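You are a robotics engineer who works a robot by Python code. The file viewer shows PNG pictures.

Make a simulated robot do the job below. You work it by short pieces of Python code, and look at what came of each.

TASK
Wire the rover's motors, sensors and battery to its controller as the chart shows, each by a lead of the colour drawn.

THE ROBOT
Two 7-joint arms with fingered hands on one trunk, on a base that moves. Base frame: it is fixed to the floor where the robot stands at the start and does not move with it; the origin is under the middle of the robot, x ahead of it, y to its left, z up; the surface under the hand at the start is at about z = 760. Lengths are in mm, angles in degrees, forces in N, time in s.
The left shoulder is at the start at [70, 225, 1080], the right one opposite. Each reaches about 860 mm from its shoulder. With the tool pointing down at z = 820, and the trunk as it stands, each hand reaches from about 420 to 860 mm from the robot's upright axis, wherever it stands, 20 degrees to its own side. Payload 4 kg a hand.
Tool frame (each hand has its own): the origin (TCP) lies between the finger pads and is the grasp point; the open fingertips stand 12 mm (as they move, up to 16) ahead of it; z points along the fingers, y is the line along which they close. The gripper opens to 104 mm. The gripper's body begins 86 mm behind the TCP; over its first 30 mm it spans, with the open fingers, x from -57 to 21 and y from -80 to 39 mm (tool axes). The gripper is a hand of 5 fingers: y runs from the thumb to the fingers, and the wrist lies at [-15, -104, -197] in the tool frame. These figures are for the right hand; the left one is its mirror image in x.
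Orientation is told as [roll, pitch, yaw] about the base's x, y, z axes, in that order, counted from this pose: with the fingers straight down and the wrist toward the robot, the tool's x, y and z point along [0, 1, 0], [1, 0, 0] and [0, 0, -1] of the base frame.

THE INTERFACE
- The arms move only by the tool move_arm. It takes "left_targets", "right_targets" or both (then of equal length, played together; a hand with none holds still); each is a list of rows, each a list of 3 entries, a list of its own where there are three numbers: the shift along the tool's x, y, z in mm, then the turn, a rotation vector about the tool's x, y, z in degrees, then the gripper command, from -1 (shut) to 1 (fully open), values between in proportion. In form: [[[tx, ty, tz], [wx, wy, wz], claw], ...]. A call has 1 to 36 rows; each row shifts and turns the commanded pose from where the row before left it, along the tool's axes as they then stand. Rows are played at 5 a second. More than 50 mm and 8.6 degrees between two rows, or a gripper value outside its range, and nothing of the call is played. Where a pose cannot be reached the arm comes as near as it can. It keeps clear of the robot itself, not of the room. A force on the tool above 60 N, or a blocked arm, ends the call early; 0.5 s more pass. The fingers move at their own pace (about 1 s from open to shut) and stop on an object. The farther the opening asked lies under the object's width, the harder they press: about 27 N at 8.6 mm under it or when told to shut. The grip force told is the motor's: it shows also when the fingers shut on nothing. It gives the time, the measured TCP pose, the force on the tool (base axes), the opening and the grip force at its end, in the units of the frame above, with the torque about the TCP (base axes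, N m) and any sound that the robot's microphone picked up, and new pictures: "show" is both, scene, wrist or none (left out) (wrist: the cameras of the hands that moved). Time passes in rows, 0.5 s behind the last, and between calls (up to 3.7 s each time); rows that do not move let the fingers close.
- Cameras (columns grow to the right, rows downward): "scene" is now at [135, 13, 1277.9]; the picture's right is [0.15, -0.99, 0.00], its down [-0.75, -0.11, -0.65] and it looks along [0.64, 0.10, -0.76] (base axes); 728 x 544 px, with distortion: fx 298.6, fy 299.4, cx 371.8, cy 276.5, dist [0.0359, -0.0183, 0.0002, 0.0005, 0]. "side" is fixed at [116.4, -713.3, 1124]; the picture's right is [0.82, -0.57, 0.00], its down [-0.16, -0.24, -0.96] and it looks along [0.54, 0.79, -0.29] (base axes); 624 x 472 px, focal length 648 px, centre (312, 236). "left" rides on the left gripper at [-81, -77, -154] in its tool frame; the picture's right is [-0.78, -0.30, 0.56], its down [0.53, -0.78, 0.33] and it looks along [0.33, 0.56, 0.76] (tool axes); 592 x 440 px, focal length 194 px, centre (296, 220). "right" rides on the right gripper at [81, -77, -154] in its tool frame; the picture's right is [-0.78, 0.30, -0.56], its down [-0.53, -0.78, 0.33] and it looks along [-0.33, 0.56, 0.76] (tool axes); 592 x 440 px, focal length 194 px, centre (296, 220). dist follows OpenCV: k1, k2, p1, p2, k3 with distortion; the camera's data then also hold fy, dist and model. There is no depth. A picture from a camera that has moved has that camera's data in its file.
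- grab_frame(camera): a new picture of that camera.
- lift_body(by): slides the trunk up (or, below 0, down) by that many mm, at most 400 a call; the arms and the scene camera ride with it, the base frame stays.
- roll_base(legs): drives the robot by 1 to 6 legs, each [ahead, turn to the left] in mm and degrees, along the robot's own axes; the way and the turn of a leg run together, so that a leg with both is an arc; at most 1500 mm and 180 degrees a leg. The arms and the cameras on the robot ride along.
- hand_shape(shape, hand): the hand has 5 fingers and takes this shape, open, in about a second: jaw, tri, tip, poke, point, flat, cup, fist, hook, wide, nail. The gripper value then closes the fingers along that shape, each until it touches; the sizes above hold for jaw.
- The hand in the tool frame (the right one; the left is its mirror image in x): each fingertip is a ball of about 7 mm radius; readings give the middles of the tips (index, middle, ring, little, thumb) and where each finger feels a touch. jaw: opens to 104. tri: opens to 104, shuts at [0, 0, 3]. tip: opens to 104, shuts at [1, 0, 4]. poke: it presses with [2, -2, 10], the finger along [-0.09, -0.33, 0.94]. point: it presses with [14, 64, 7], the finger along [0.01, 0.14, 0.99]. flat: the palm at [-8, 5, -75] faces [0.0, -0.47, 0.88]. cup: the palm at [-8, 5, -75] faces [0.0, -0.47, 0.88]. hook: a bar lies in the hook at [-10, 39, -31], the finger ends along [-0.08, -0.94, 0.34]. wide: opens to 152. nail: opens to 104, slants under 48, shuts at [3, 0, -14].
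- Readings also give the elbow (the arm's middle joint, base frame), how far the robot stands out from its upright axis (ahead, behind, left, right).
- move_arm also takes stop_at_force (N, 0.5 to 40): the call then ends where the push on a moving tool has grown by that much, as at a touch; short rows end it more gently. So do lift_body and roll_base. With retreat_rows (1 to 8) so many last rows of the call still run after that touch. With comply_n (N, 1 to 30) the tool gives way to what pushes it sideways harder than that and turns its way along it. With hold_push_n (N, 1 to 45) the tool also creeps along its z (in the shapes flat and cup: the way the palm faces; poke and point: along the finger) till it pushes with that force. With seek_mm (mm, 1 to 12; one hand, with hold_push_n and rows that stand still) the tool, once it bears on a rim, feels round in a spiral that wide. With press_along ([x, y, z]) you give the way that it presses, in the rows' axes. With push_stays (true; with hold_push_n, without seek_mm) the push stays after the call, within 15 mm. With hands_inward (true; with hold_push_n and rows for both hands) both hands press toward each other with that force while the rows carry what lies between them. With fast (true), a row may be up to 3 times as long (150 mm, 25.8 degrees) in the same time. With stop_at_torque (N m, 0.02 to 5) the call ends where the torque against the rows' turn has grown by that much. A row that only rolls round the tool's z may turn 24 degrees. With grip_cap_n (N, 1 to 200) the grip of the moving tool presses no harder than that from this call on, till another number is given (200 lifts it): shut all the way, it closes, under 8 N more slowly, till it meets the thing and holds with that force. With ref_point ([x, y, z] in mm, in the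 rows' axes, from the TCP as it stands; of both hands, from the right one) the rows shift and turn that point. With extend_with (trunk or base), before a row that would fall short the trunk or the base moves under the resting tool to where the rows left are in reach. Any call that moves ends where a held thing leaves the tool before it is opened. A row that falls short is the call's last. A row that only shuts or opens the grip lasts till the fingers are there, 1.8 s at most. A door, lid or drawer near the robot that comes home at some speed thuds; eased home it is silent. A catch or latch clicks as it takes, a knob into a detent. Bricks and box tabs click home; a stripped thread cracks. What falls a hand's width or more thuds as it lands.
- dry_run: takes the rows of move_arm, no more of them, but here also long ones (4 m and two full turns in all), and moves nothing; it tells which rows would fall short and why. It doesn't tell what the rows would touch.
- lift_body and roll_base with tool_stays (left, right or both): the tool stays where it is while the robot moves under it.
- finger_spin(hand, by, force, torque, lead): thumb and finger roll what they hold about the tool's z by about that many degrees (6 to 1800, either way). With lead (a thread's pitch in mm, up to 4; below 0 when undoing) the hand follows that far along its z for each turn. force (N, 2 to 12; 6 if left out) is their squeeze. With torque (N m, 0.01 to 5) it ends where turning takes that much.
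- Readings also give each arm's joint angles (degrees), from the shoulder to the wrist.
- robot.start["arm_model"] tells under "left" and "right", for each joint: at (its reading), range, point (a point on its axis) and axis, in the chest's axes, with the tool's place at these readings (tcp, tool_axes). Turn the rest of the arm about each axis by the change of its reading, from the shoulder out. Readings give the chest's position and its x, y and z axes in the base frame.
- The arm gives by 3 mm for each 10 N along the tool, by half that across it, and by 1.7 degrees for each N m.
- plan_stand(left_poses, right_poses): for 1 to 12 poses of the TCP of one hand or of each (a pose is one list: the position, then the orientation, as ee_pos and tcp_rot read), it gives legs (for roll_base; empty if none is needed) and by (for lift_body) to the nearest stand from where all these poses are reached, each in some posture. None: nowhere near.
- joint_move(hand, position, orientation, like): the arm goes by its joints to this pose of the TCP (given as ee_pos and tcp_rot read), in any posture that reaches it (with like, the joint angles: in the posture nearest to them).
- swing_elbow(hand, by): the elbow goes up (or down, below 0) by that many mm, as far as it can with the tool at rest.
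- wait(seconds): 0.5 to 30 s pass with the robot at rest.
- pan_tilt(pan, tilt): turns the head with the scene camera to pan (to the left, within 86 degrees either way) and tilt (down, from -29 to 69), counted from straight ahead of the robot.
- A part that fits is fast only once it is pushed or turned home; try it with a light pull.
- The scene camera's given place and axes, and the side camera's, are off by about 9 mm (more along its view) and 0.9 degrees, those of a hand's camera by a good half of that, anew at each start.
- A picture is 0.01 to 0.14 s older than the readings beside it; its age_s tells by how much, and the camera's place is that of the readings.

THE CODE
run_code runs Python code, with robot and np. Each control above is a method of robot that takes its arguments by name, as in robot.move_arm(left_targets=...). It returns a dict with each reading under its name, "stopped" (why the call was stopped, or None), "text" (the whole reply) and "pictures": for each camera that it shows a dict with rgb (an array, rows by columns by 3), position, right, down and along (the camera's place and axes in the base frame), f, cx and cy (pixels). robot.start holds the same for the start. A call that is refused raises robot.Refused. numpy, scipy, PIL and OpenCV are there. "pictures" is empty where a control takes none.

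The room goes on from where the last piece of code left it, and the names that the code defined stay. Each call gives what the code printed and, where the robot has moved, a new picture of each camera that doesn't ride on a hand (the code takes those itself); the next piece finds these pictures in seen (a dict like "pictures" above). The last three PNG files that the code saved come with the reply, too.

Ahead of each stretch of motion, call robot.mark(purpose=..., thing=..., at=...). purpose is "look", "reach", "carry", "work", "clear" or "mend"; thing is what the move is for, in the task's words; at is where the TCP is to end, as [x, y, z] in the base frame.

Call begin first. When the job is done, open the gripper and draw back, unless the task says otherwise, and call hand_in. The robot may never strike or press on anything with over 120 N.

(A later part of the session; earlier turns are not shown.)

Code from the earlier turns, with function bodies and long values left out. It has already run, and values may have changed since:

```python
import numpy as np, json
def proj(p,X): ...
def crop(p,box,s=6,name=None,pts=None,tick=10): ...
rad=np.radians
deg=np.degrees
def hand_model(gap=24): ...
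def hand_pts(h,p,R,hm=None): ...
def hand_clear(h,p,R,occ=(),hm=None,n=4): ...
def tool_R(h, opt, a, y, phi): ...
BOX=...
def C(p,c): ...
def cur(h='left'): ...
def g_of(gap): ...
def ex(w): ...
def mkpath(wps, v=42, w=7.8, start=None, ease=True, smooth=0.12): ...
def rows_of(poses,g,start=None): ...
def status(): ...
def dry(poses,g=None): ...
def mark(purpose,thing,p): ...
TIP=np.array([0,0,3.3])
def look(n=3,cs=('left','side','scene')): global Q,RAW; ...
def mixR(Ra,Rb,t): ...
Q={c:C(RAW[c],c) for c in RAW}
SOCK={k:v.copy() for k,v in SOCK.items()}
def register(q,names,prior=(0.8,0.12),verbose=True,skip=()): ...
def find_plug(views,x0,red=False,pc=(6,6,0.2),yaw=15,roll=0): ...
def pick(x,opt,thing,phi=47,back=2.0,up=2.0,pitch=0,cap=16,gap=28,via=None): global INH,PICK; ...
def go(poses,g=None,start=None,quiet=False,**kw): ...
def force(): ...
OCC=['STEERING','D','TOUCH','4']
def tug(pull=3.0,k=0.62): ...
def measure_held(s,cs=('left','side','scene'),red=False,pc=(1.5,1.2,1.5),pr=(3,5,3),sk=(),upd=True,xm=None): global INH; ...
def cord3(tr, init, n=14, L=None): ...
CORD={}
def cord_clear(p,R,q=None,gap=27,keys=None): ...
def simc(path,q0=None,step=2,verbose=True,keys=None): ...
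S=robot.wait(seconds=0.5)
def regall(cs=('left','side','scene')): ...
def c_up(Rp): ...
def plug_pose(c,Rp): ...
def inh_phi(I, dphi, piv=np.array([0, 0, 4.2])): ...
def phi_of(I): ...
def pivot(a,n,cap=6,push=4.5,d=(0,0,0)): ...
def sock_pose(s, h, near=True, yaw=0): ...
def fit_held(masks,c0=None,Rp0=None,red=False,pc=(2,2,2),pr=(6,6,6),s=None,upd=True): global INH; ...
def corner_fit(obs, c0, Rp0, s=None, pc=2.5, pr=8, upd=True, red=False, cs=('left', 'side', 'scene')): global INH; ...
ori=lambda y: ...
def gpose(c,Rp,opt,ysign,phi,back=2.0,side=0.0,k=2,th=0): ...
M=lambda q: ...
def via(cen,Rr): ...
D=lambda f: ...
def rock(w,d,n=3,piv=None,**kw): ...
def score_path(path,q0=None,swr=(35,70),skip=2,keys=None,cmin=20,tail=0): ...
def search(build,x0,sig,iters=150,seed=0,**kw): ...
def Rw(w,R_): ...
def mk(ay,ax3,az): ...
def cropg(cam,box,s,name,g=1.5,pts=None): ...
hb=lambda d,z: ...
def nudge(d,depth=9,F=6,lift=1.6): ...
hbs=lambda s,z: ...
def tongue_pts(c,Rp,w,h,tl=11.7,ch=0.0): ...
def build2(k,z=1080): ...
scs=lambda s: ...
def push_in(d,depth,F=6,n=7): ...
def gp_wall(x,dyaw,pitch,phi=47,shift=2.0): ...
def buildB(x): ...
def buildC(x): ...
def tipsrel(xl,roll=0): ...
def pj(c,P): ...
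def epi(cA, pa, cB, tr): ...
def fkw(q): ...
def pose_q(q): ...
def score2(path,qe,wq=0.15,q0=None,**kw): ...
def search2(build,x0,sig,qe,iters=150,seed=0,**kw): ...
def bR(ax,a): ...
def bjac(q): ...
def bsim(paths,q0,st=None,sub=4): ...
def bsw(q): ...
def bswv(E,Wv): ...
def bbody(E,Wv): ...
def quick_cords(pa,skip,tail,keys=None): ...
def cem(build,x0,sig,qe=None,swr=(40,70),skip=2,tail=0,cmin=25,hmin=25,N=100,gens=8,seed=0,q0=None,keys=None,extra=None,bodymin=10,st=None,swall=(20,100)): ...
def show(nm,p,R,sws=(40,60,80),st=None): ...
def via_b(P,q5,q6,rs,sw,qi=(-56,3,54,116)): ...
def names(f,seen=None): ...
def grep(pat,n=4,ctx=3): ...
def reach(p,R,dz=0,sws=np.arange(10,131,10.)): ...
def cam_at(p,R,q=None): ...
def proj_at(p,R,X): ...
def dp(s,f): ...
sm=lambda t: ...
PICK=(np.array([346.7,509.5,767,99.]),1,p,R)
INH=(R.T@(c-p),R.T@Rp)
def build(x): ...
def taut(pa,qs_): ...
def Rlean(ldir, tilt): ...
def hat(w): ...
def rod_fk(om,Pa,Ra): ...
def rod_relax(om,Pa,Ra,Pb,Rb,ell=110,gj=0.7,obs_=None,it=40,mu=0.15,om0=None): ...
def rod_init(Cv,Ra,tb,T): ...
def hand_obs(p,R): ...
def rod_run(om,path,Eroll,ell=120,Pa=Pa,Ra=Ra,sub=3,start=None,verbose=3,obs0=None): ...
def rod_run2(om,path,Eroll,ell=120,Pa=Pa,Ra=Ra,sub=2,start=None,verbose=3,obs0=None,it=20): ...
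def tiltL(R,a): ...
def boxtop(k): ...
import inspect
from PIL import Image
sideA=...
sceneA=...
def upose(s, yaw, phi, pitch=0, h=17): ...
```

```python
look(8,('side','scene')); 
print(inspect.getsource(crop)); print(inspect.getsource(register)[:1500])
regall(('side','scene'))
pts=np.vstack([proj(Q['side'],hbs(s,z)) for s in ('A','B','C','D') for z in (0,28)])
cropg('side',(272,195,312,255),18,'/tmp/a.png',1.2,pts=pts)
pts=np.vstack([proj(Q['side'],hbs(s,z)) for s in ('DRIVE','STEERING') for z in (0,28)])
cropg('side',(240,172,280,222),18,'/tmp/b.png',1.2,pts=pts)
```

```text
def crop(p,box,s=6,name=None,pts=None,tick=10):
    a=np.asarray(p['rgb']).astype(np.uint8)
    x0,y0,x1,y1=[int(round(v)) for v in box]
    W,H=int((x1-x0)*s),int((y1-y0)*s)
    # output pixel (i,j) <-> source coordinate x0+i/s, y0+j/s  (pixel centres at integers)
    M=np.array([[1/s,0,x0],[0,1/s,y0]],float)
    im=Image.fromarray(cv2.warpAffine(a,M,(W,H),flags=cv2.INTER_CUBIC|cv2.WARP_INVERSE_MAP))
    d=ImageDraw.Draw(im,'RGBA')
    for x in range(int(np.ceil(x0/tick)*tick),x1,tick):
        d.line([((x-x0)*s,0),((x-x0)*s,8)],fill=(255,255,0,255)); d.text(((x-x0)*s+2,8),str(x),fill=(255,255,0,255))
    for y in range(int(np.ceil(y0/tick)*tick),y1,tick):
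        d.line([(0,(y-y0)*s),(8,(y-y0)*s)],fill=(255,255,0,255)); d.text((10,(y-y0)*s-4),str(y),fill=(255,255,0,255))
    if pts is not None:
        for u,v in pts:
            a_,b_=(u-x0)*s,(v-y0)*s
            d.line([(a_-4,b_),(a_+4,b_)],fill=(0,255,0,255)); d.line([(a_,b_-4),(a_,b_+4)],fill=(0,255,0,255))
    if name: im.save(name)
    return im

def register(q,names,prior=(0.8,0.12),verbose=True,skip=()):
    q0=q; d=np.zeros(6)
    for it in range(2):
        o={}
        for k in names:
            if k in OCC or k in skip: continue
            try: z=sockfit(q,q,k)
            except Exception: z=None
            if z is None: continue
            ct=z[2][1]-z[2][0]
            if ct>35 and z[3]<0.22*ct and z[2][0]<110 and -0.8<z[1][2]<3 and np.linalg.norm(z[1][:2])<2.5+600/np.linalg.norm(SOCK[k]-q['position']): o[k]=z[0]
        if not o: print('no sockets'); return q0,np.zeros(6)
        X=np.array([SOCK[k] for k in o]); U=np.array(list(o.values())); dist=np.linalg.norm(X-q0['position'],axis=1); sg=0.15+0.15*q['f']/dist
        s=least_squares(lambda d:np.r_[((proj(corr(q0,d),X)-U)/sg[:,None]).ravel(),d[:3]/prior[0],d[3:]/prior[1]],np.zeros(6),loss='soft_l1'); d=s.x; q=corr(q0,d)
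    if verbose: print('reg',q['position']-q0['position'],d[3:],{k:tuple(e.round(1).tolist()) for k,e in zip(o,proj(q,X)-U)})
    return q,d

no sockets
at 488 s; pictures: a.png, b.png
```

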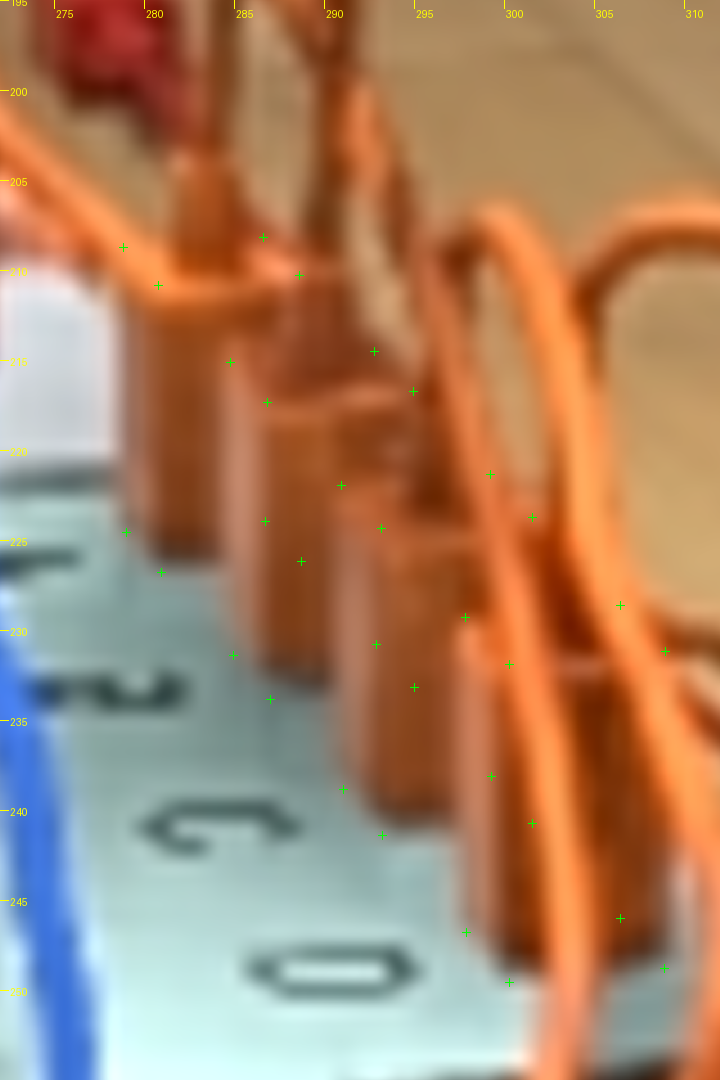

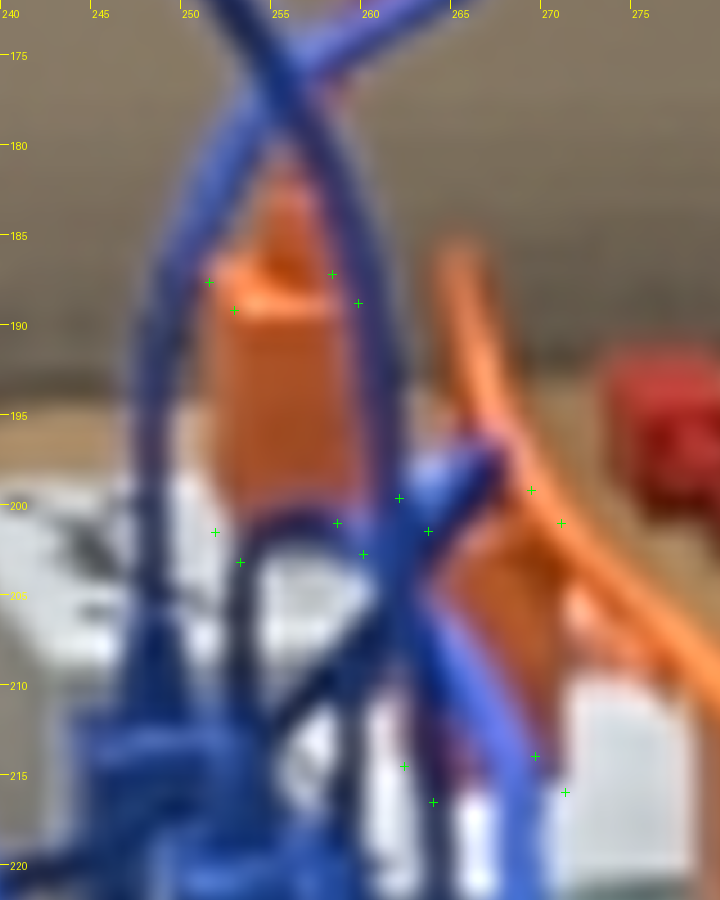

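```python
pts=np.vstack([proj(Q['side'],Cv[::3]) for k,Cv in CORD.items()])
cropg('side',(190,130,400,330),5,'/tmp/a.png',1.2,pts=pts)
pts=np.vstack([proj(Q['scene'],Cv[::3]) for k,Cv in CORD.items()])
cropg('scene',(280,180,530,330),5,'/tmp/b.png',1.2,pts=pts)
pD,RD=upose('DRIVE',0,48,0,16)
show('DRIVE',pD,RD,(30,45,60,75))
for d in (0,15,30,45,60,80):
    pp=pD-RD[:,2]*d; print(d,pp.round(),hand_clear('left',pp,RD,[o for o in OCC if o!='DRIVE'],hand_model(26),1),cord_clear(pp,RD,None,26)[:2])
```

```text
DRIVE [577. 581. 826.] z [ 0.   -0.74 -0.67] y [1. 0. 0.]
  sw 30 room 51 body 114 [-20.  42.  53.  54. 100. -76. -31.] [-80.  76. 149.]
  sw 45 room 51 body 121 [-27.  47.  45.  54. 114. -69. -33.] [-66.  69. 147.]
  sw 60 room 51 body 128 [-33.  52.  36.  54. 129. -63. -37.] [-51.  63. 143.]
  sw 75 room 51 body 135 [-39.  57.  27.  54. 145. -58. -43.] [-35.  58. 137.]
0 [577. 581. 826.] [(9.3, 'tips', 'DRIVE_m')] [(15, 'B', 'fingers'), (18, '1', 'fingers')]
15 [577. 592. 836.] [(19.3, 'tips', 'DRIVE_m')] [(16, 'B', 'tips'), (23, '1', 'fingers')]
30 [577. 603. 846.] [(26.4, 'wrist', 'lwall')] [(21, 'B', 'tips'), (26, '1', 'fingers')]
45 [577. 614. 856.] [(15.3, 'wrist', 'lwall')] [(29, '1', 'fingers'), (31, 'B', 'tips')]
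60 [577. 625. 866.] [(4.1, 'wrist', 'lwall')] [(31, '1', 'tips'), (44, 'B', 'tips')]
80 [577. 640. 880.] [(-10.8, 'wrist', 'lwall')] [(41, '1', 'tips'), (62, 'B', 'tips')]
at 488 s; pictures: a.png, b.png
```

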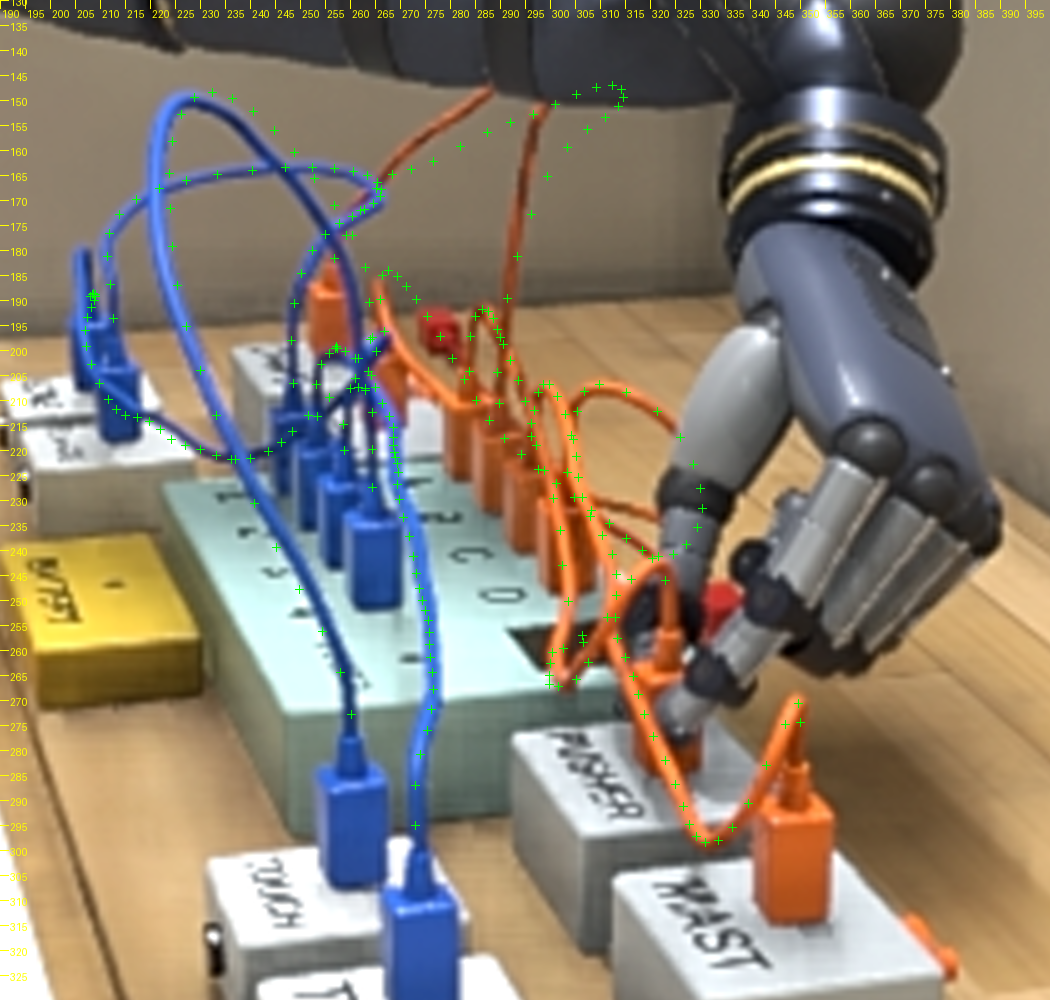

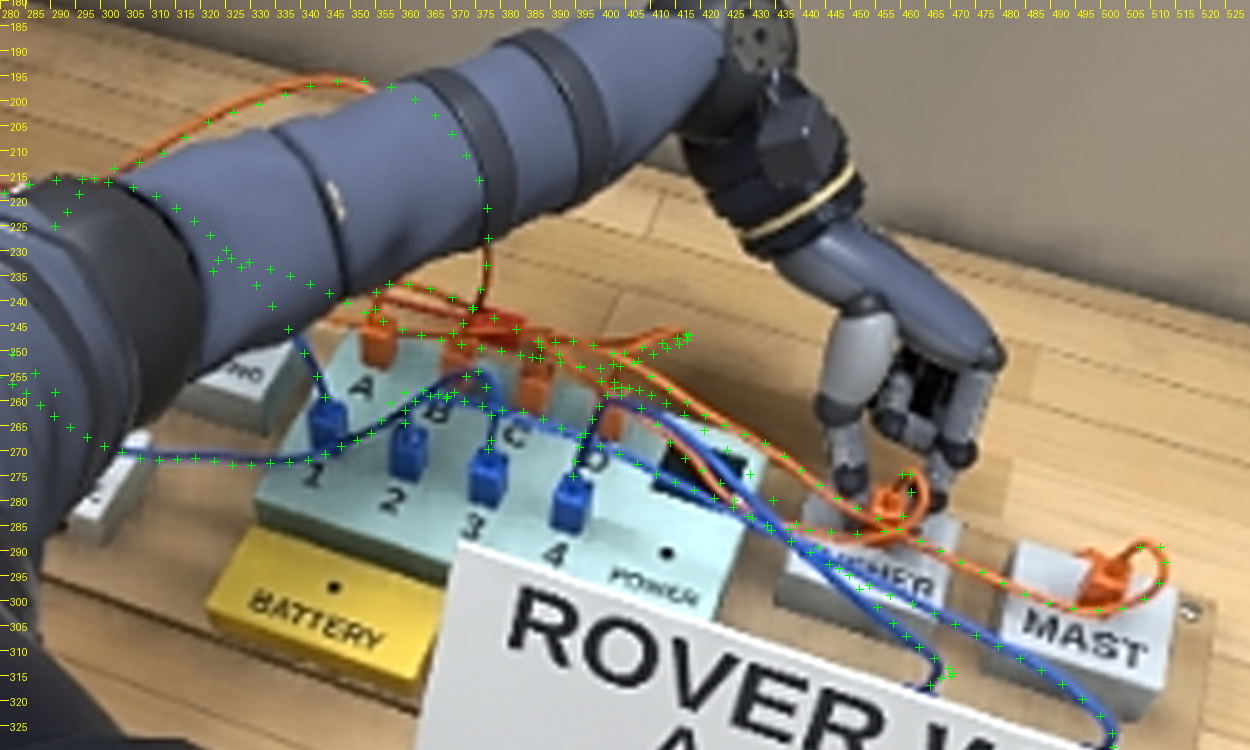

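```python
sideB=[(256,180),(259,174),(263,168),(270,160),(280,152),(288,148),(298,151),(295,160),(293,175),(291,190),(290,205)]
sceneB=[(302,215),(310,210),(320,203),(330,198),(342,196),(352,198),(376,230),(375,239)]
CORD['B']=cord3([(Q['side'],sideB),(Q['scene'],sceneB)],CORD['B'][::6].tolist()+[CORD['B'][-1].tolist()],14)
print(CORD['B'][np.linspace(0,len(CORD['B'])-1,12).astype(int)].round().astype(int).tolist())
print(cord_clear(*cur(),S['left_joint angles'])[:4])
pD,RD=upose('DRIVE',0,40,0,16)
hovD=(pD+[0,28,30],RD)
print(hand_clear('left',*hovD,OCC,hand_model(26),2),cord_clear(*hovD,None,26)[:2],cord_clear(pD,RD,None,26)[:2])
p0,Rs0=cur(); p0=p0+[0,0,-3]
ret=(p0+[22,0,34],Rs0)
def build(x):
    w1=(np.array([x[0],x[1],x[2]]),Rw(x[3:6],mixR(Rs0,RD,0.2)))
    w2=(np.array([x[6],x[7],x[8]]),Rw(x[9:12],mixR(Rs0,RD,0.7)))
    w3=(np.array([x[12],x[13],x[14]]),Rw(x[15:18],RD))
    return mkpath([ret,w1,w2,w3,hovD],start=(p0,Rs0))
x0=[605,200,950,0,0,0, 590,420,1000,0,0,0, 595,605,930,10,0,0]
xD=cem(build,x0,[15,25,15,8,8,8]*3,swr=(35,70),skip=3,tail=2,cmin=22,hmin=25,N=100,gens=8)
pathD=build(xD); qs=simc(pathD)
```

```text
cord length 377 cost 1.9
[[588, 352, 849], [587, 341, 879], [591, 340, 914], [601, 356, 939], [616, 386, 953], [625, 416, 954], [626, 451, 945], [620, 479, 931], [602, 506, 914], [591, 529, 896], [581, 555, 872], [577, 578, 845]]
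[(-5, 'C', 'tips'), (10, 'A', 'tips'), (29, 'B', 'forearm'), (41, 'D', 'flange')]
[(22.8, 'tips', 'plugDRIVE'), (34.3, 'fingers', 'plugDRIVE')] [(22, '1', 'fingers'), (27, 'B', 'tips')] [(11, '1', 'fingers'), (14, 'B', 'fingers')]
16.0 {'n': 16, 'jm': 29, 'sw': 48, 'swr': (47, 61), 'room': 41, 'body': 116, 'cord': 22, 'hand': 40, 'dq': 13, 'q': [-34.0, 49.0, 50.0, 61.0, 110.0, -67.0, -29.0]} [583. 193. 937. -11.   1.  -3. 617. 404. 997.  -4.   4.   3. 580. 569. 934. -12.   6.  -5.]
n=16 room 40@14 body 103 joint 29(j1)@11 hand (7.3, 'tips', 'plugPUSHER')@0 max dq 13 end sw 47 [-34.  49.  51.  61. 109. -67. -29.]
cords (7, '1', 'tips') @ 14
  0 [595. 129. 848.] sw 48 [ 35.  39. -30.  65.  95. -80. -30.] (7.3, 'tips', 'plugPUSHER') (11, 'C', 'tips')
  2 [588. 165. 917.] sw 49 [ 25.  49. -19.  79. 105. -77. -22.] (67.5, 'tips', 'plugPUSHER') (48, 'A', 'tips')
  4 [588. 235. 957.] sw 56 [  6.  60.  -4.  88. 115. -68. -17.] (100.6, 'tips', 'plugD') (49, '4', 'tips')
  6 [605. 317. 985.] sw 61 [-18.  67.  20.  91. 119. -63. -10.] (127.9, 'tips', 'plugC') (39, 'B', 'curled')
  8 [617. 401. 997.] sw 55 [-33.  63.  42.  90. 112. -65.  -1.] (140.4, 'tips', 'plugA') (34, 'B', 'tips')
  10 [603. 485. 981.] sw 50 [-36.  57.  51.  80. 114. -72.  -7.] (128.1, 'wrist', 'lwall') (32, 'B', 'tips')
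  12 [582. 559. 942.] sw 49 [-36.  54.  53.  67. 116. -77. -15.] (54.4, 'wrist', 'lwall') (42, 'B', 'tips')
  14 [577. 602. 877.] sw 48 [-35.  50.  52.  61. 111. -70. -26.] (31.7, 'tips', 'plugDRIVE') (7, '1', 'tips')
  15 [577. 608. 857.] sw 47 [-34.  49.  51.  61. 109. -67. -29.] (22.4, 'tips', 'plugDRIVE') (22, '1', 'fingers')
at 488 s; pictures: none, as the robot has not moved
```

```python
p,R=cur()
go([(p+[0,0,-3.0],R),(p+[0,0,-5.5],R)],quiet=True); print(force(),S.get('heard'))
p0,Rs0=cur()
ret=(p0+[22,0,35],Rs0)
xD2=xD.copy(); xD2[0]=598; xD2[12:15]=[592,596,932]
hovD=(pD+[3,28,30],RD)
pathD=build(xD2); qs=simc(pathD,verbose=False); dry(pathD)
print([cord_clear(p_,R_,None,26)[0] for p_,R_ in pathD])
```

```text
[-0.57  1.07  3.3 ] None
n=17 room 23@14 body 102 joint 31(j1)@11 hand (4.9, 'tips', 'plugPUSHER')@0 max dq 14 end sw 48 [-34.  49.  49.  60. 111. -66. -30.]
cords (9, 'C', 'tips') @ 0
every row is in reach
[(10, 'A', 'tips'), (22, 'A', 'tips'), (48, 'A', 'tips'), (55, 'D', 'tips'), (58, 'B', 'flange'), (61, 'B', 'flange'), (45, 'B', 'curled'), (37, 'B', 'tips'), (36, 'B', 'tips'), (31, 'B', 'tips'), (35, 'B', 'tips'), (46, 'B', 'tips'), (59, 'B', 'tips'), (49, '1', 'tips'), (29, '1', 'tips'), (13, '1', 'tips'), (23, '1', 'fingers')]
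at 489 s; pictures: scene, side
```

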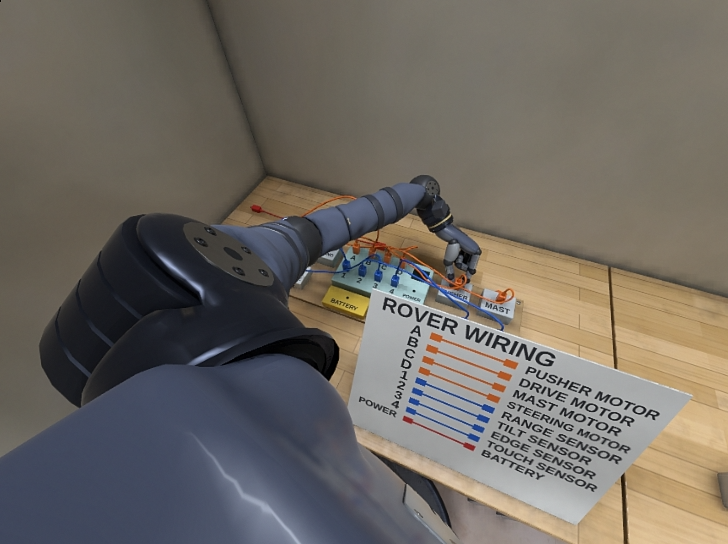

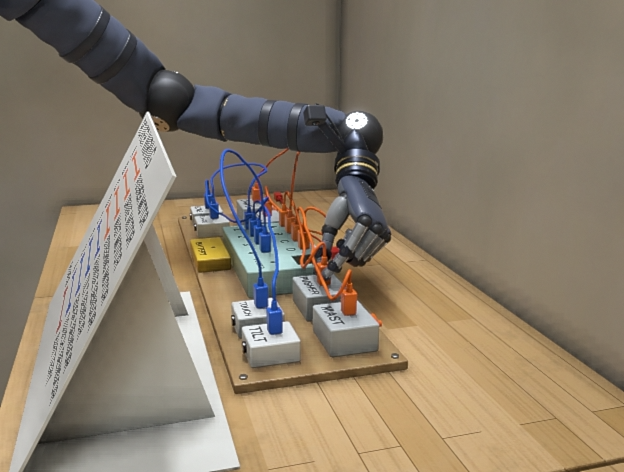

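```python
xD2[12:15]=[592,588,932]
pathD=build(xD2); qs=simc(pathD,verbose=False)
p,R=cur()
mark('clear','orange lead plug in PUSHER',pathD[2][0])
go([(p+[0,0,0.5],R)]*2+pathD[:3],g_of(25),quiet=True); print(S['stopped'],force())
if not S['stopped']:
    mark('mend','orange lead plug in DRIVE',pD)
    go(pathD[3:],g_of(26))
    look(4)
    Image.fromarray(RAW['left']['rgb'].astype('uint8')).resize((1184,880),Image.LANCZOS).save('/tmp/l.png')
```

```text
n=17 room 29@14 body 102 joint 31(j1)@11 hand (4.7, 'tips', 'plugPUSHER')@0 max dq 14 end sw 48 [-34.  49.  50.  60. 110. -66. -30.]
cords (9, 'C', 'tips') @ 0
None [-0.89  0.76  0.5 ]
t 495.3 stop: None | p [577.84 608.24 853.5 ] F [ 0.19  0.06 -1.3 ] Tq [-0.01 -0.    0.02] gap 25.1 gf 0.0 
  q [-32.8, 48.6, 49.9, 59.4, 109.8, -66.9, -30.0] sw 47 arm clear 41 chest z 1237.3 tips [-0.6, 20.5, 4.3] [0.1, -20.3, 2.3]
   left joints allow a turn about the tool's z of : [30.0, -120.0]
  err [-1.74 -0.15 -3.03] [-0.3  -0.3  -0.01]
at 495 s; pictures: scene, side, l.png
```

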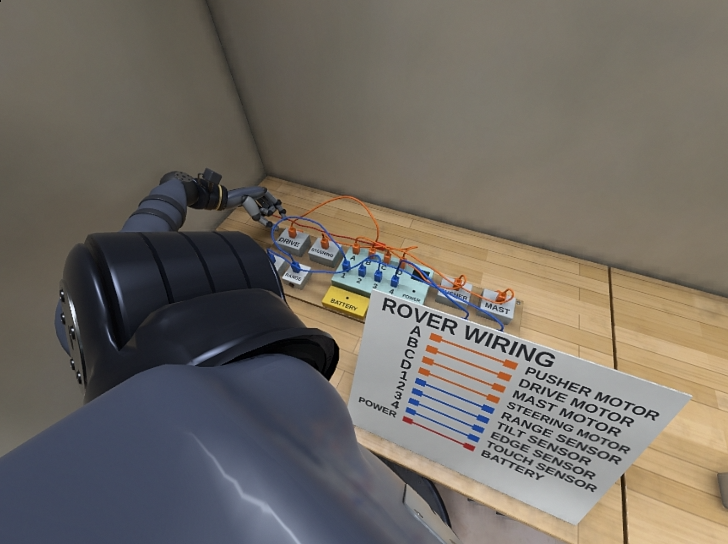

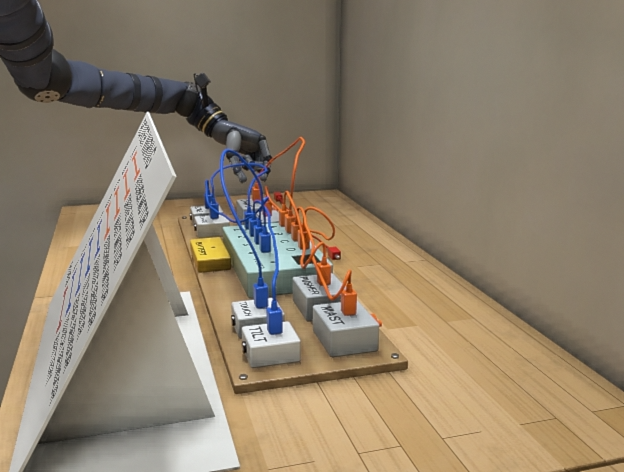

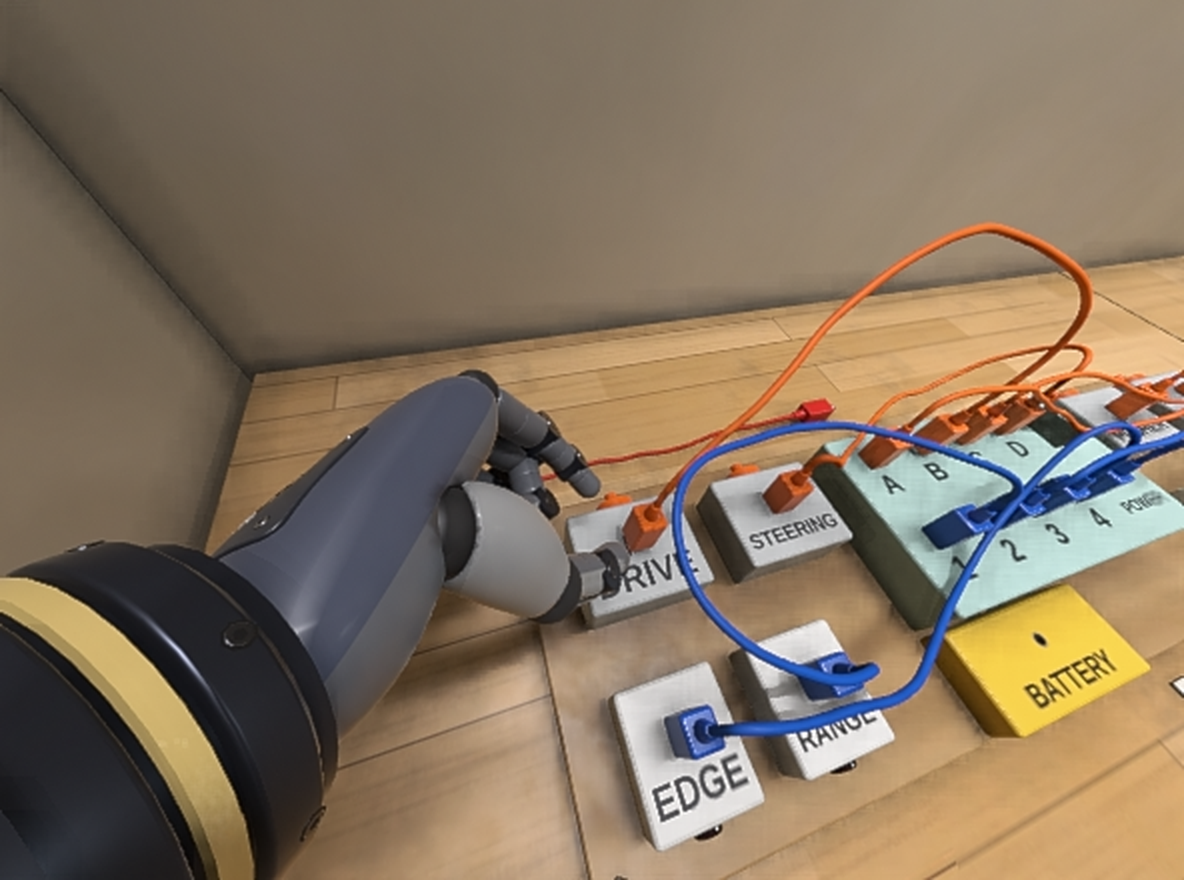

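```python
regall(('left','side','scene'))
pts=np.vstack([proj(Q['left'],hbs(s,z)) for s in ('DRIVE','STEERING') for z in (0,28)])
cropg('left',(295,235,345,290),18,'/tmp/a.png',1.2,pts=pts)
cropg('left',(370,220,425,268),18,'/tmp/b.png',1.2,pts=pts)
pts=np.vstack([proj(Q['left'],hbs(s,z)) for s in 'ABCD' for z in (0,28)])
cropg('left',(420,180,530,245),10,'/tmp/c.png',1.2,pts=pts)
```

```text
no sockets
at 495 s; pictures: a.png, b.png, c.png
```

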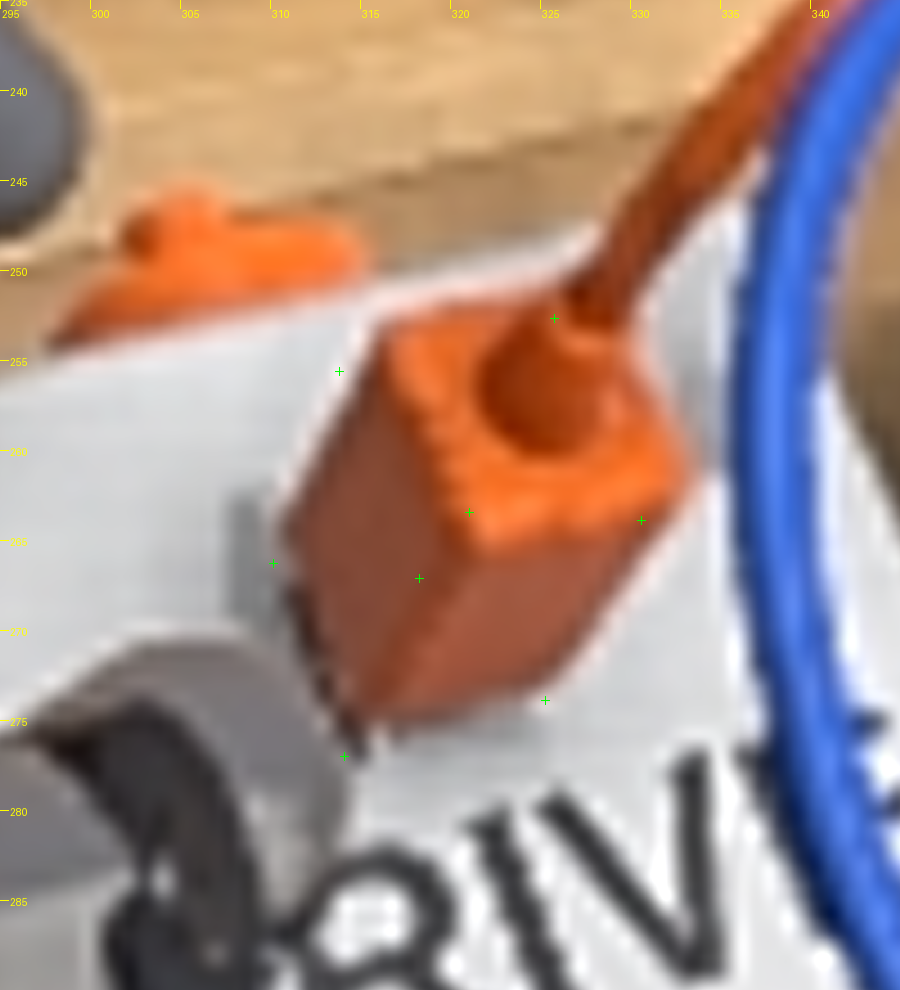

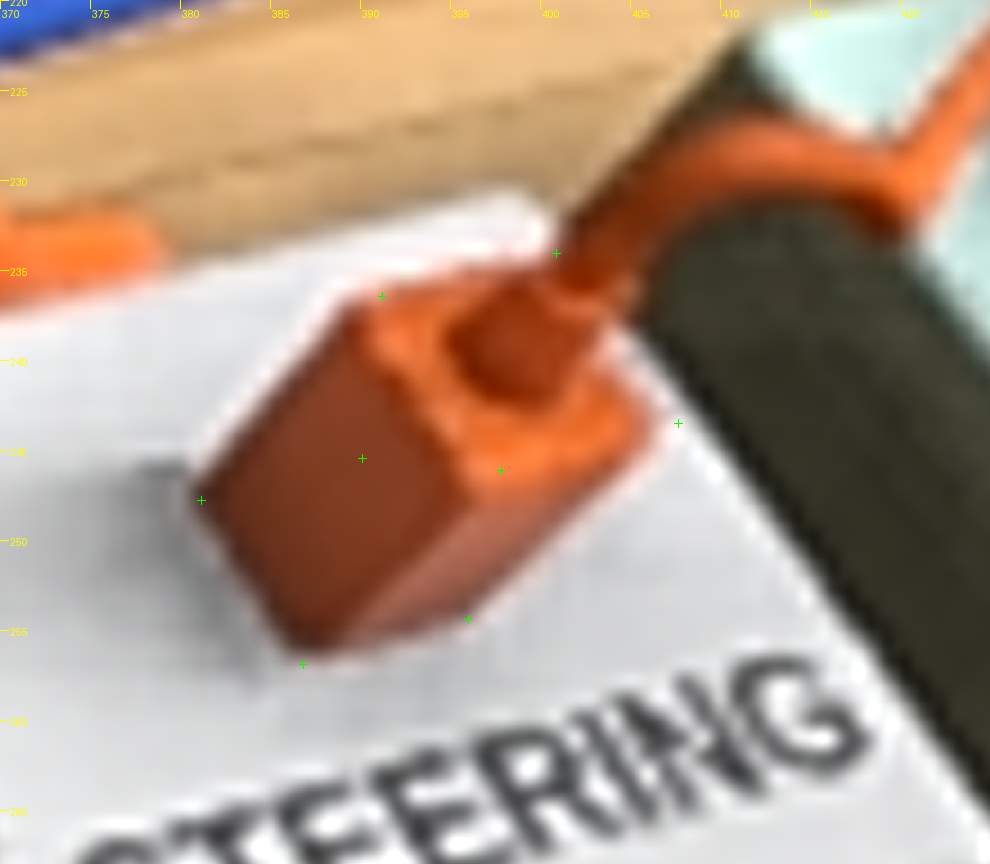

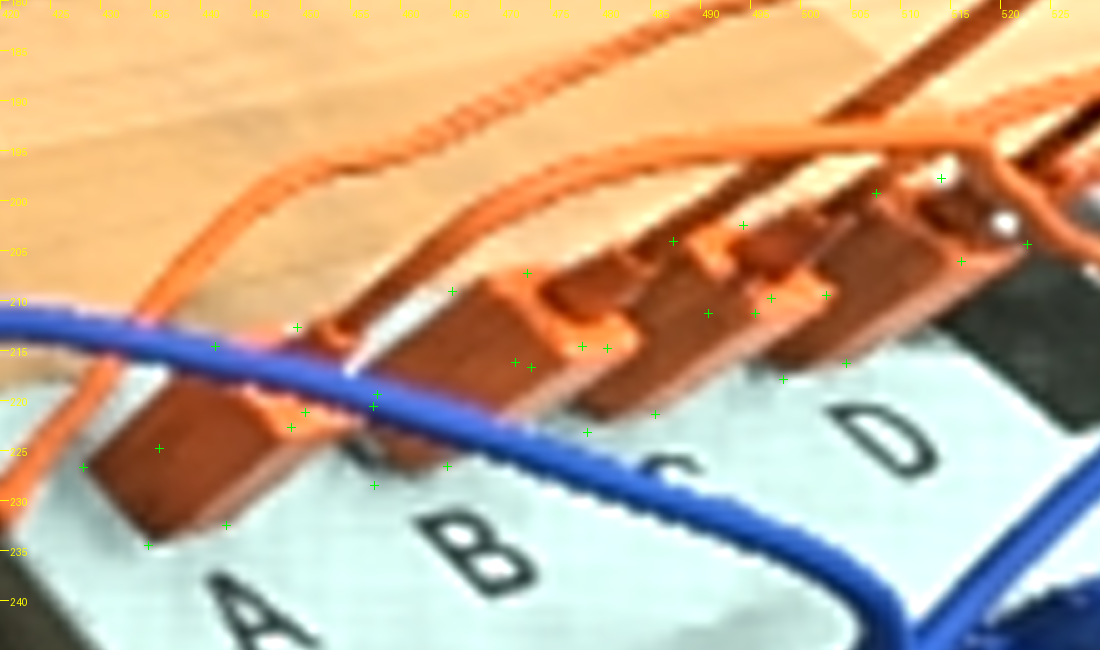

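```python
pD,RD=upose('DRIVE',0,40,0,17.5)
pD=pD+[0.3,-1.2,0]
path=mkpath([(pD+[0,9,9],RD),(pD,RD)],v=16)
go(path,g_of(26),stop_at_force=4)
look(3,('left',)); Q['left']=C(RAW['left'],'left')
p,R=cur(); print([ (p+R@np.array(t)-SOCK['DRIVE']).round(1) for t in (S['left_fingertips'][0],S['left_fingertips'][4])])
cropg('left',(265,215,345,305),10,'/tmp/a.png',1.2)
```

```text
t 497.4 stop: None | p [578.82 579.78 829.2 ] F [ 1.11  0.16 -0.4 ] Tq [ 0.03 -0.03 -0.02] gap 25.1 gf 0.0 
  q [-32.9, 46.2, 45.5, 63.9, 109.6, -61.5, -28.9] sw 49 arm clear 71 chest z 1237.0 tips [-0.6, 20.5, 4.3] [0.1, -20.3, 2.3]
   left joints allow a turn about the tool's z of : [40.0, -110.0]
  err [1.93 0.59 1.17] [0.1  0.   0.09]
[array([22.7, -1.7, 18.3]), array([-18.1,   0.1,  19.4])]
at 497 s; pictures: scene, side, a.png
```

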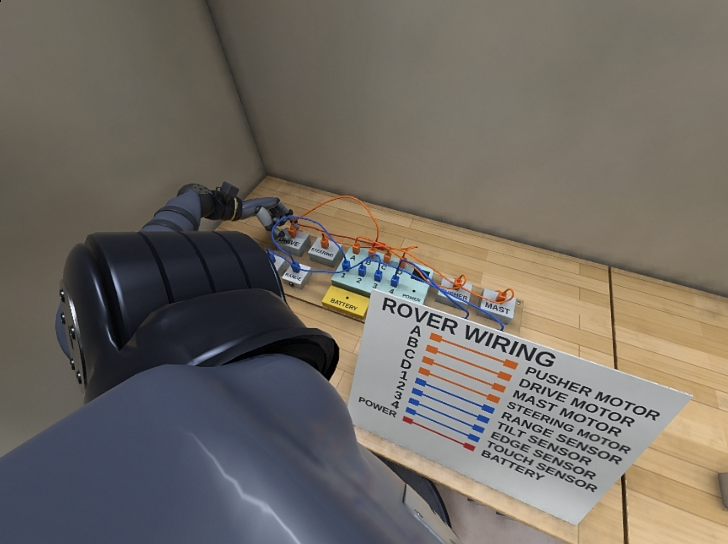

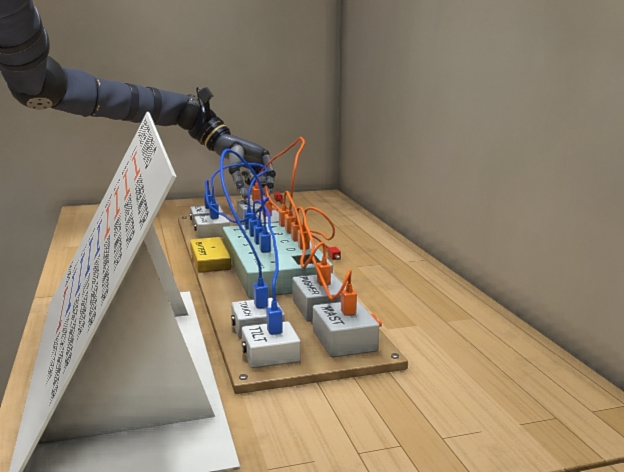

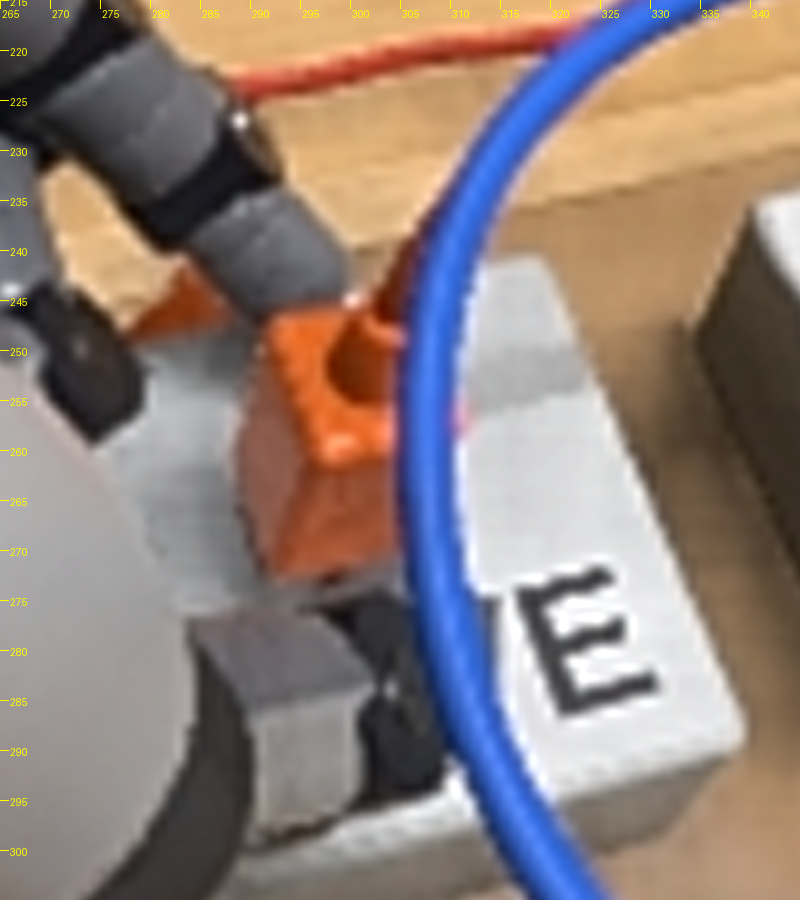

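```python
p,R=cur()
go([(p+[-0.6,-0.3,-0.3],R)]*3,-1,grip_cap_n=16)
p,R=cur()
rock((0,0,0),(0,2.0,-8),4,p,stop_at_force=14,grip_cap_n=17)
print(S.get('heard'), 'moved',cur()[0]-p)
```

```text
t 499.3 stop: None | p [577.81 579.65 829.4 ] F [0.35 0.54 0.  ] Tq [-0.01 -0.01  0.  ] gap 10.9 gf 16.0 
  q [-33.1, 46.1, 45.7, 64.0, 109.6, -61.5, -29.0] sw 49 arm clear 71 chest z 1237.0 tips [-0.8, 12.8, 4.0] [-0.8, -11.4, 3.4]
   left_mean force : [0.49, -0.36, -0.17]
   left_touch : [[0.5, 9.2, 3.8], None, None, None, [0.2, -7.8, 3.2]]
   right_mean force : [0.16, 0.12, -0.31]
   left joints allow a turn about the tool's z of : [40.0, -110.0]
  err [-0.41  0.17  0.5 ] [0. 0. 0.]
t 500.7 stop: None | p [578.47 581.45 825.4 ] F [-0.57 -0.19  7.  ] Tq [-0.08 -0.02  0.02] gap 12.1 gf 17.5 
  q [-31.9, 46.4, 45.0, 62.2, 109.6, -61.9, -30.0] sw 49 arm clear 69 chest z 1237.1 tips [-0.8, 12.8, 4.0] [-0.6, -12.1, 2.4]
   left_touch : [[-0.6, 9.1, 3.4], None, None, None, [-1.2, -6.8, 2.5]]
   left joints allow a turn about the tool's z of : [30.0, -100.0]
  err [ 0.66 -0.2   4.  ] [0. 0. 0.]
None moved [ 0.66  1.8  -4.  ]
at 501 s; pictures: scene, side
```

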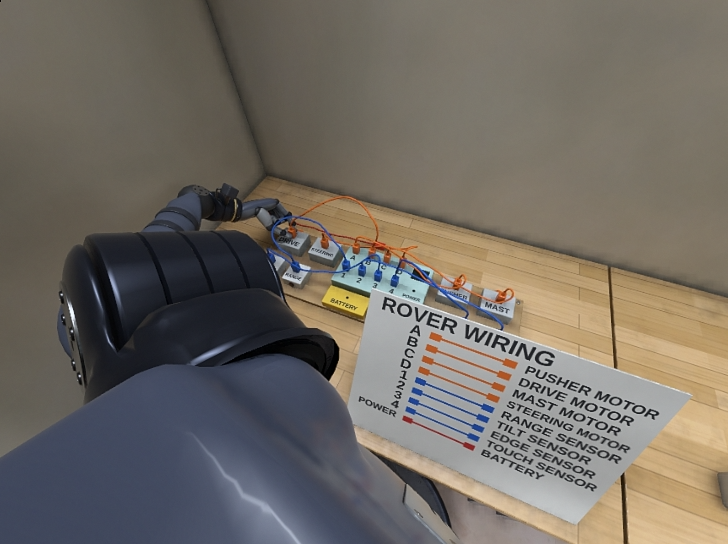

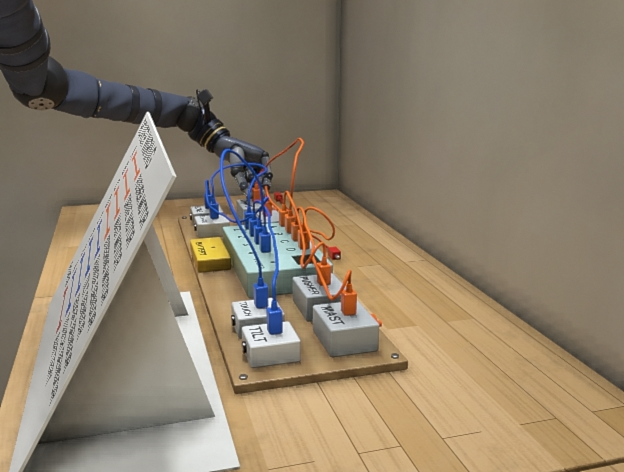

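```python
p,R=cur()
rock((0,0,0),(0,1.0,-5.5),3,p,stop_at_force=9,grip_cap_n=19)
print(S.get('heard'), 'moved',cur()[0]-p)
look(3,('left',)); Q['left']=C(RAW['left'],'left')
pts=np.vstack([proj(Q['left'],hbs(s,z)) for s in ('DRIVE',) for z in (0,28)])
cropg('left',(275,225,335,295),14,'/tmp/a.png',1.2,pts=pts)
```

```text
t 501.7 stop: None | p [577.49 581.86 822.8 ] F [-2.21  1.26 12.6 ] Tq [-0.11  0.01  0.04] gap 12.2 gf 19.1 
  q [-31.2, 46.4, 44.8, 61.2, 109.7, -62.2, -30.8] sw 48 arm clear 66 chest z 1236.3 tips [-2.4, 13.7, 4.2] [-1.1, -12.5, 1.5]
   left_touch : [[-3.2, 9.2, 3.7], None, None, None, [-1.6, -7.8, 2.7]]
   left joints allow a turn about the tool's z of : [30.0, -100.0]
  err [-0.98 -0.59  2.9 ] [ 0.  -0.1  0. ]
None moved [-0.98  0.41 -2.6 ]
at 502 s; pictures: scene, side, a.png
```

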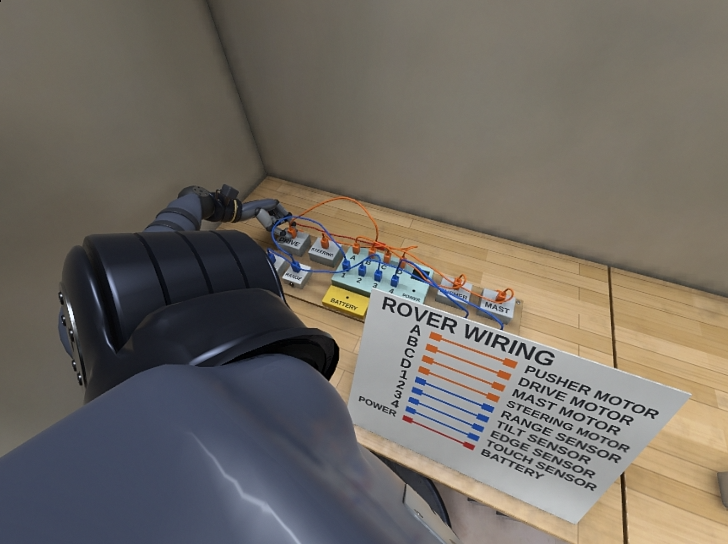

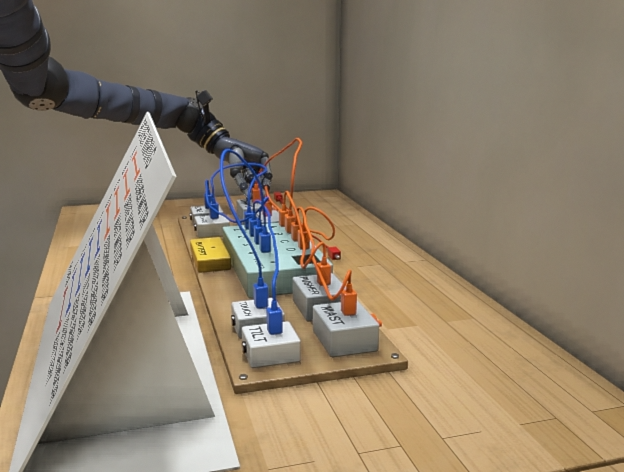

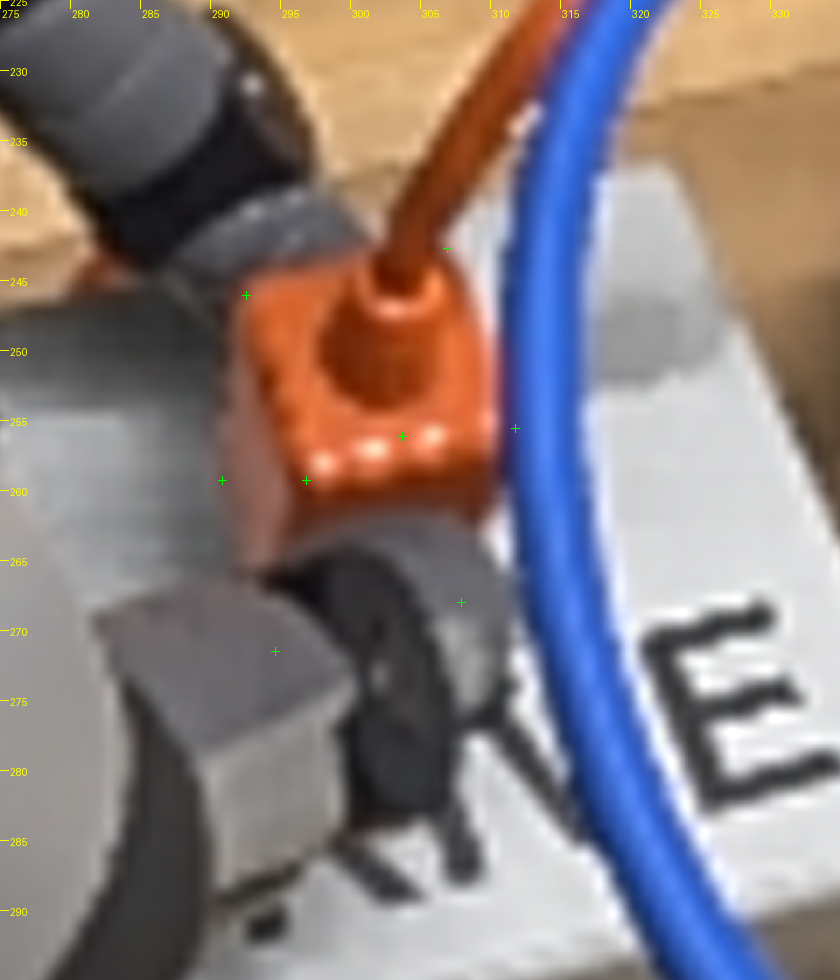

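```python
mark('work','orange lead plug in DRIVE',cur()[0]+[0,0,5])
ok=tug(); status(); print(ok,S.get('heard'))
look(3,('left',)); Q['left']=C(RAW['left'],'left')
pts=np.vstack([proj(Q['left'],hbs(s,z)) for s in ('DRIVE',) for z in (0,28)])
cropg('left',(275,225,335,295),14,'/tmp/a.png',1.2,pts=pts)
```

```text
tug: rose 3.4 F [-0.67 -0.71 -0.49]
t 504.4 stop: None | p [577.33 582.34 826.2 ] F [-1.36 -0.67 -1.5 ] Tq [0.02 0.05 0.04] gap 10.9 gf 19.1 
  q [-32.3, 46.0, 45.7, 62.9, 109.4, -62.1, -29.7] sw 48 arm clear 67 chest z 1237.1 tips [-1.9, 12.6, 4.0] [0.7, -12.3, 2.0]
   left_mean force : [-0.86, -0.46, -0.49]
   left_touch : [[-1.9, 9.0, 3.4], None, None, None, [-1.0, -8.1, 2.0]]
   right_mean force : [0.2, -0.1, -0.07]
   left joints allow a turn about the tool's z of : [40.0, -110.0]
False None
at 504 s; pictures: scene, side, a.png
```

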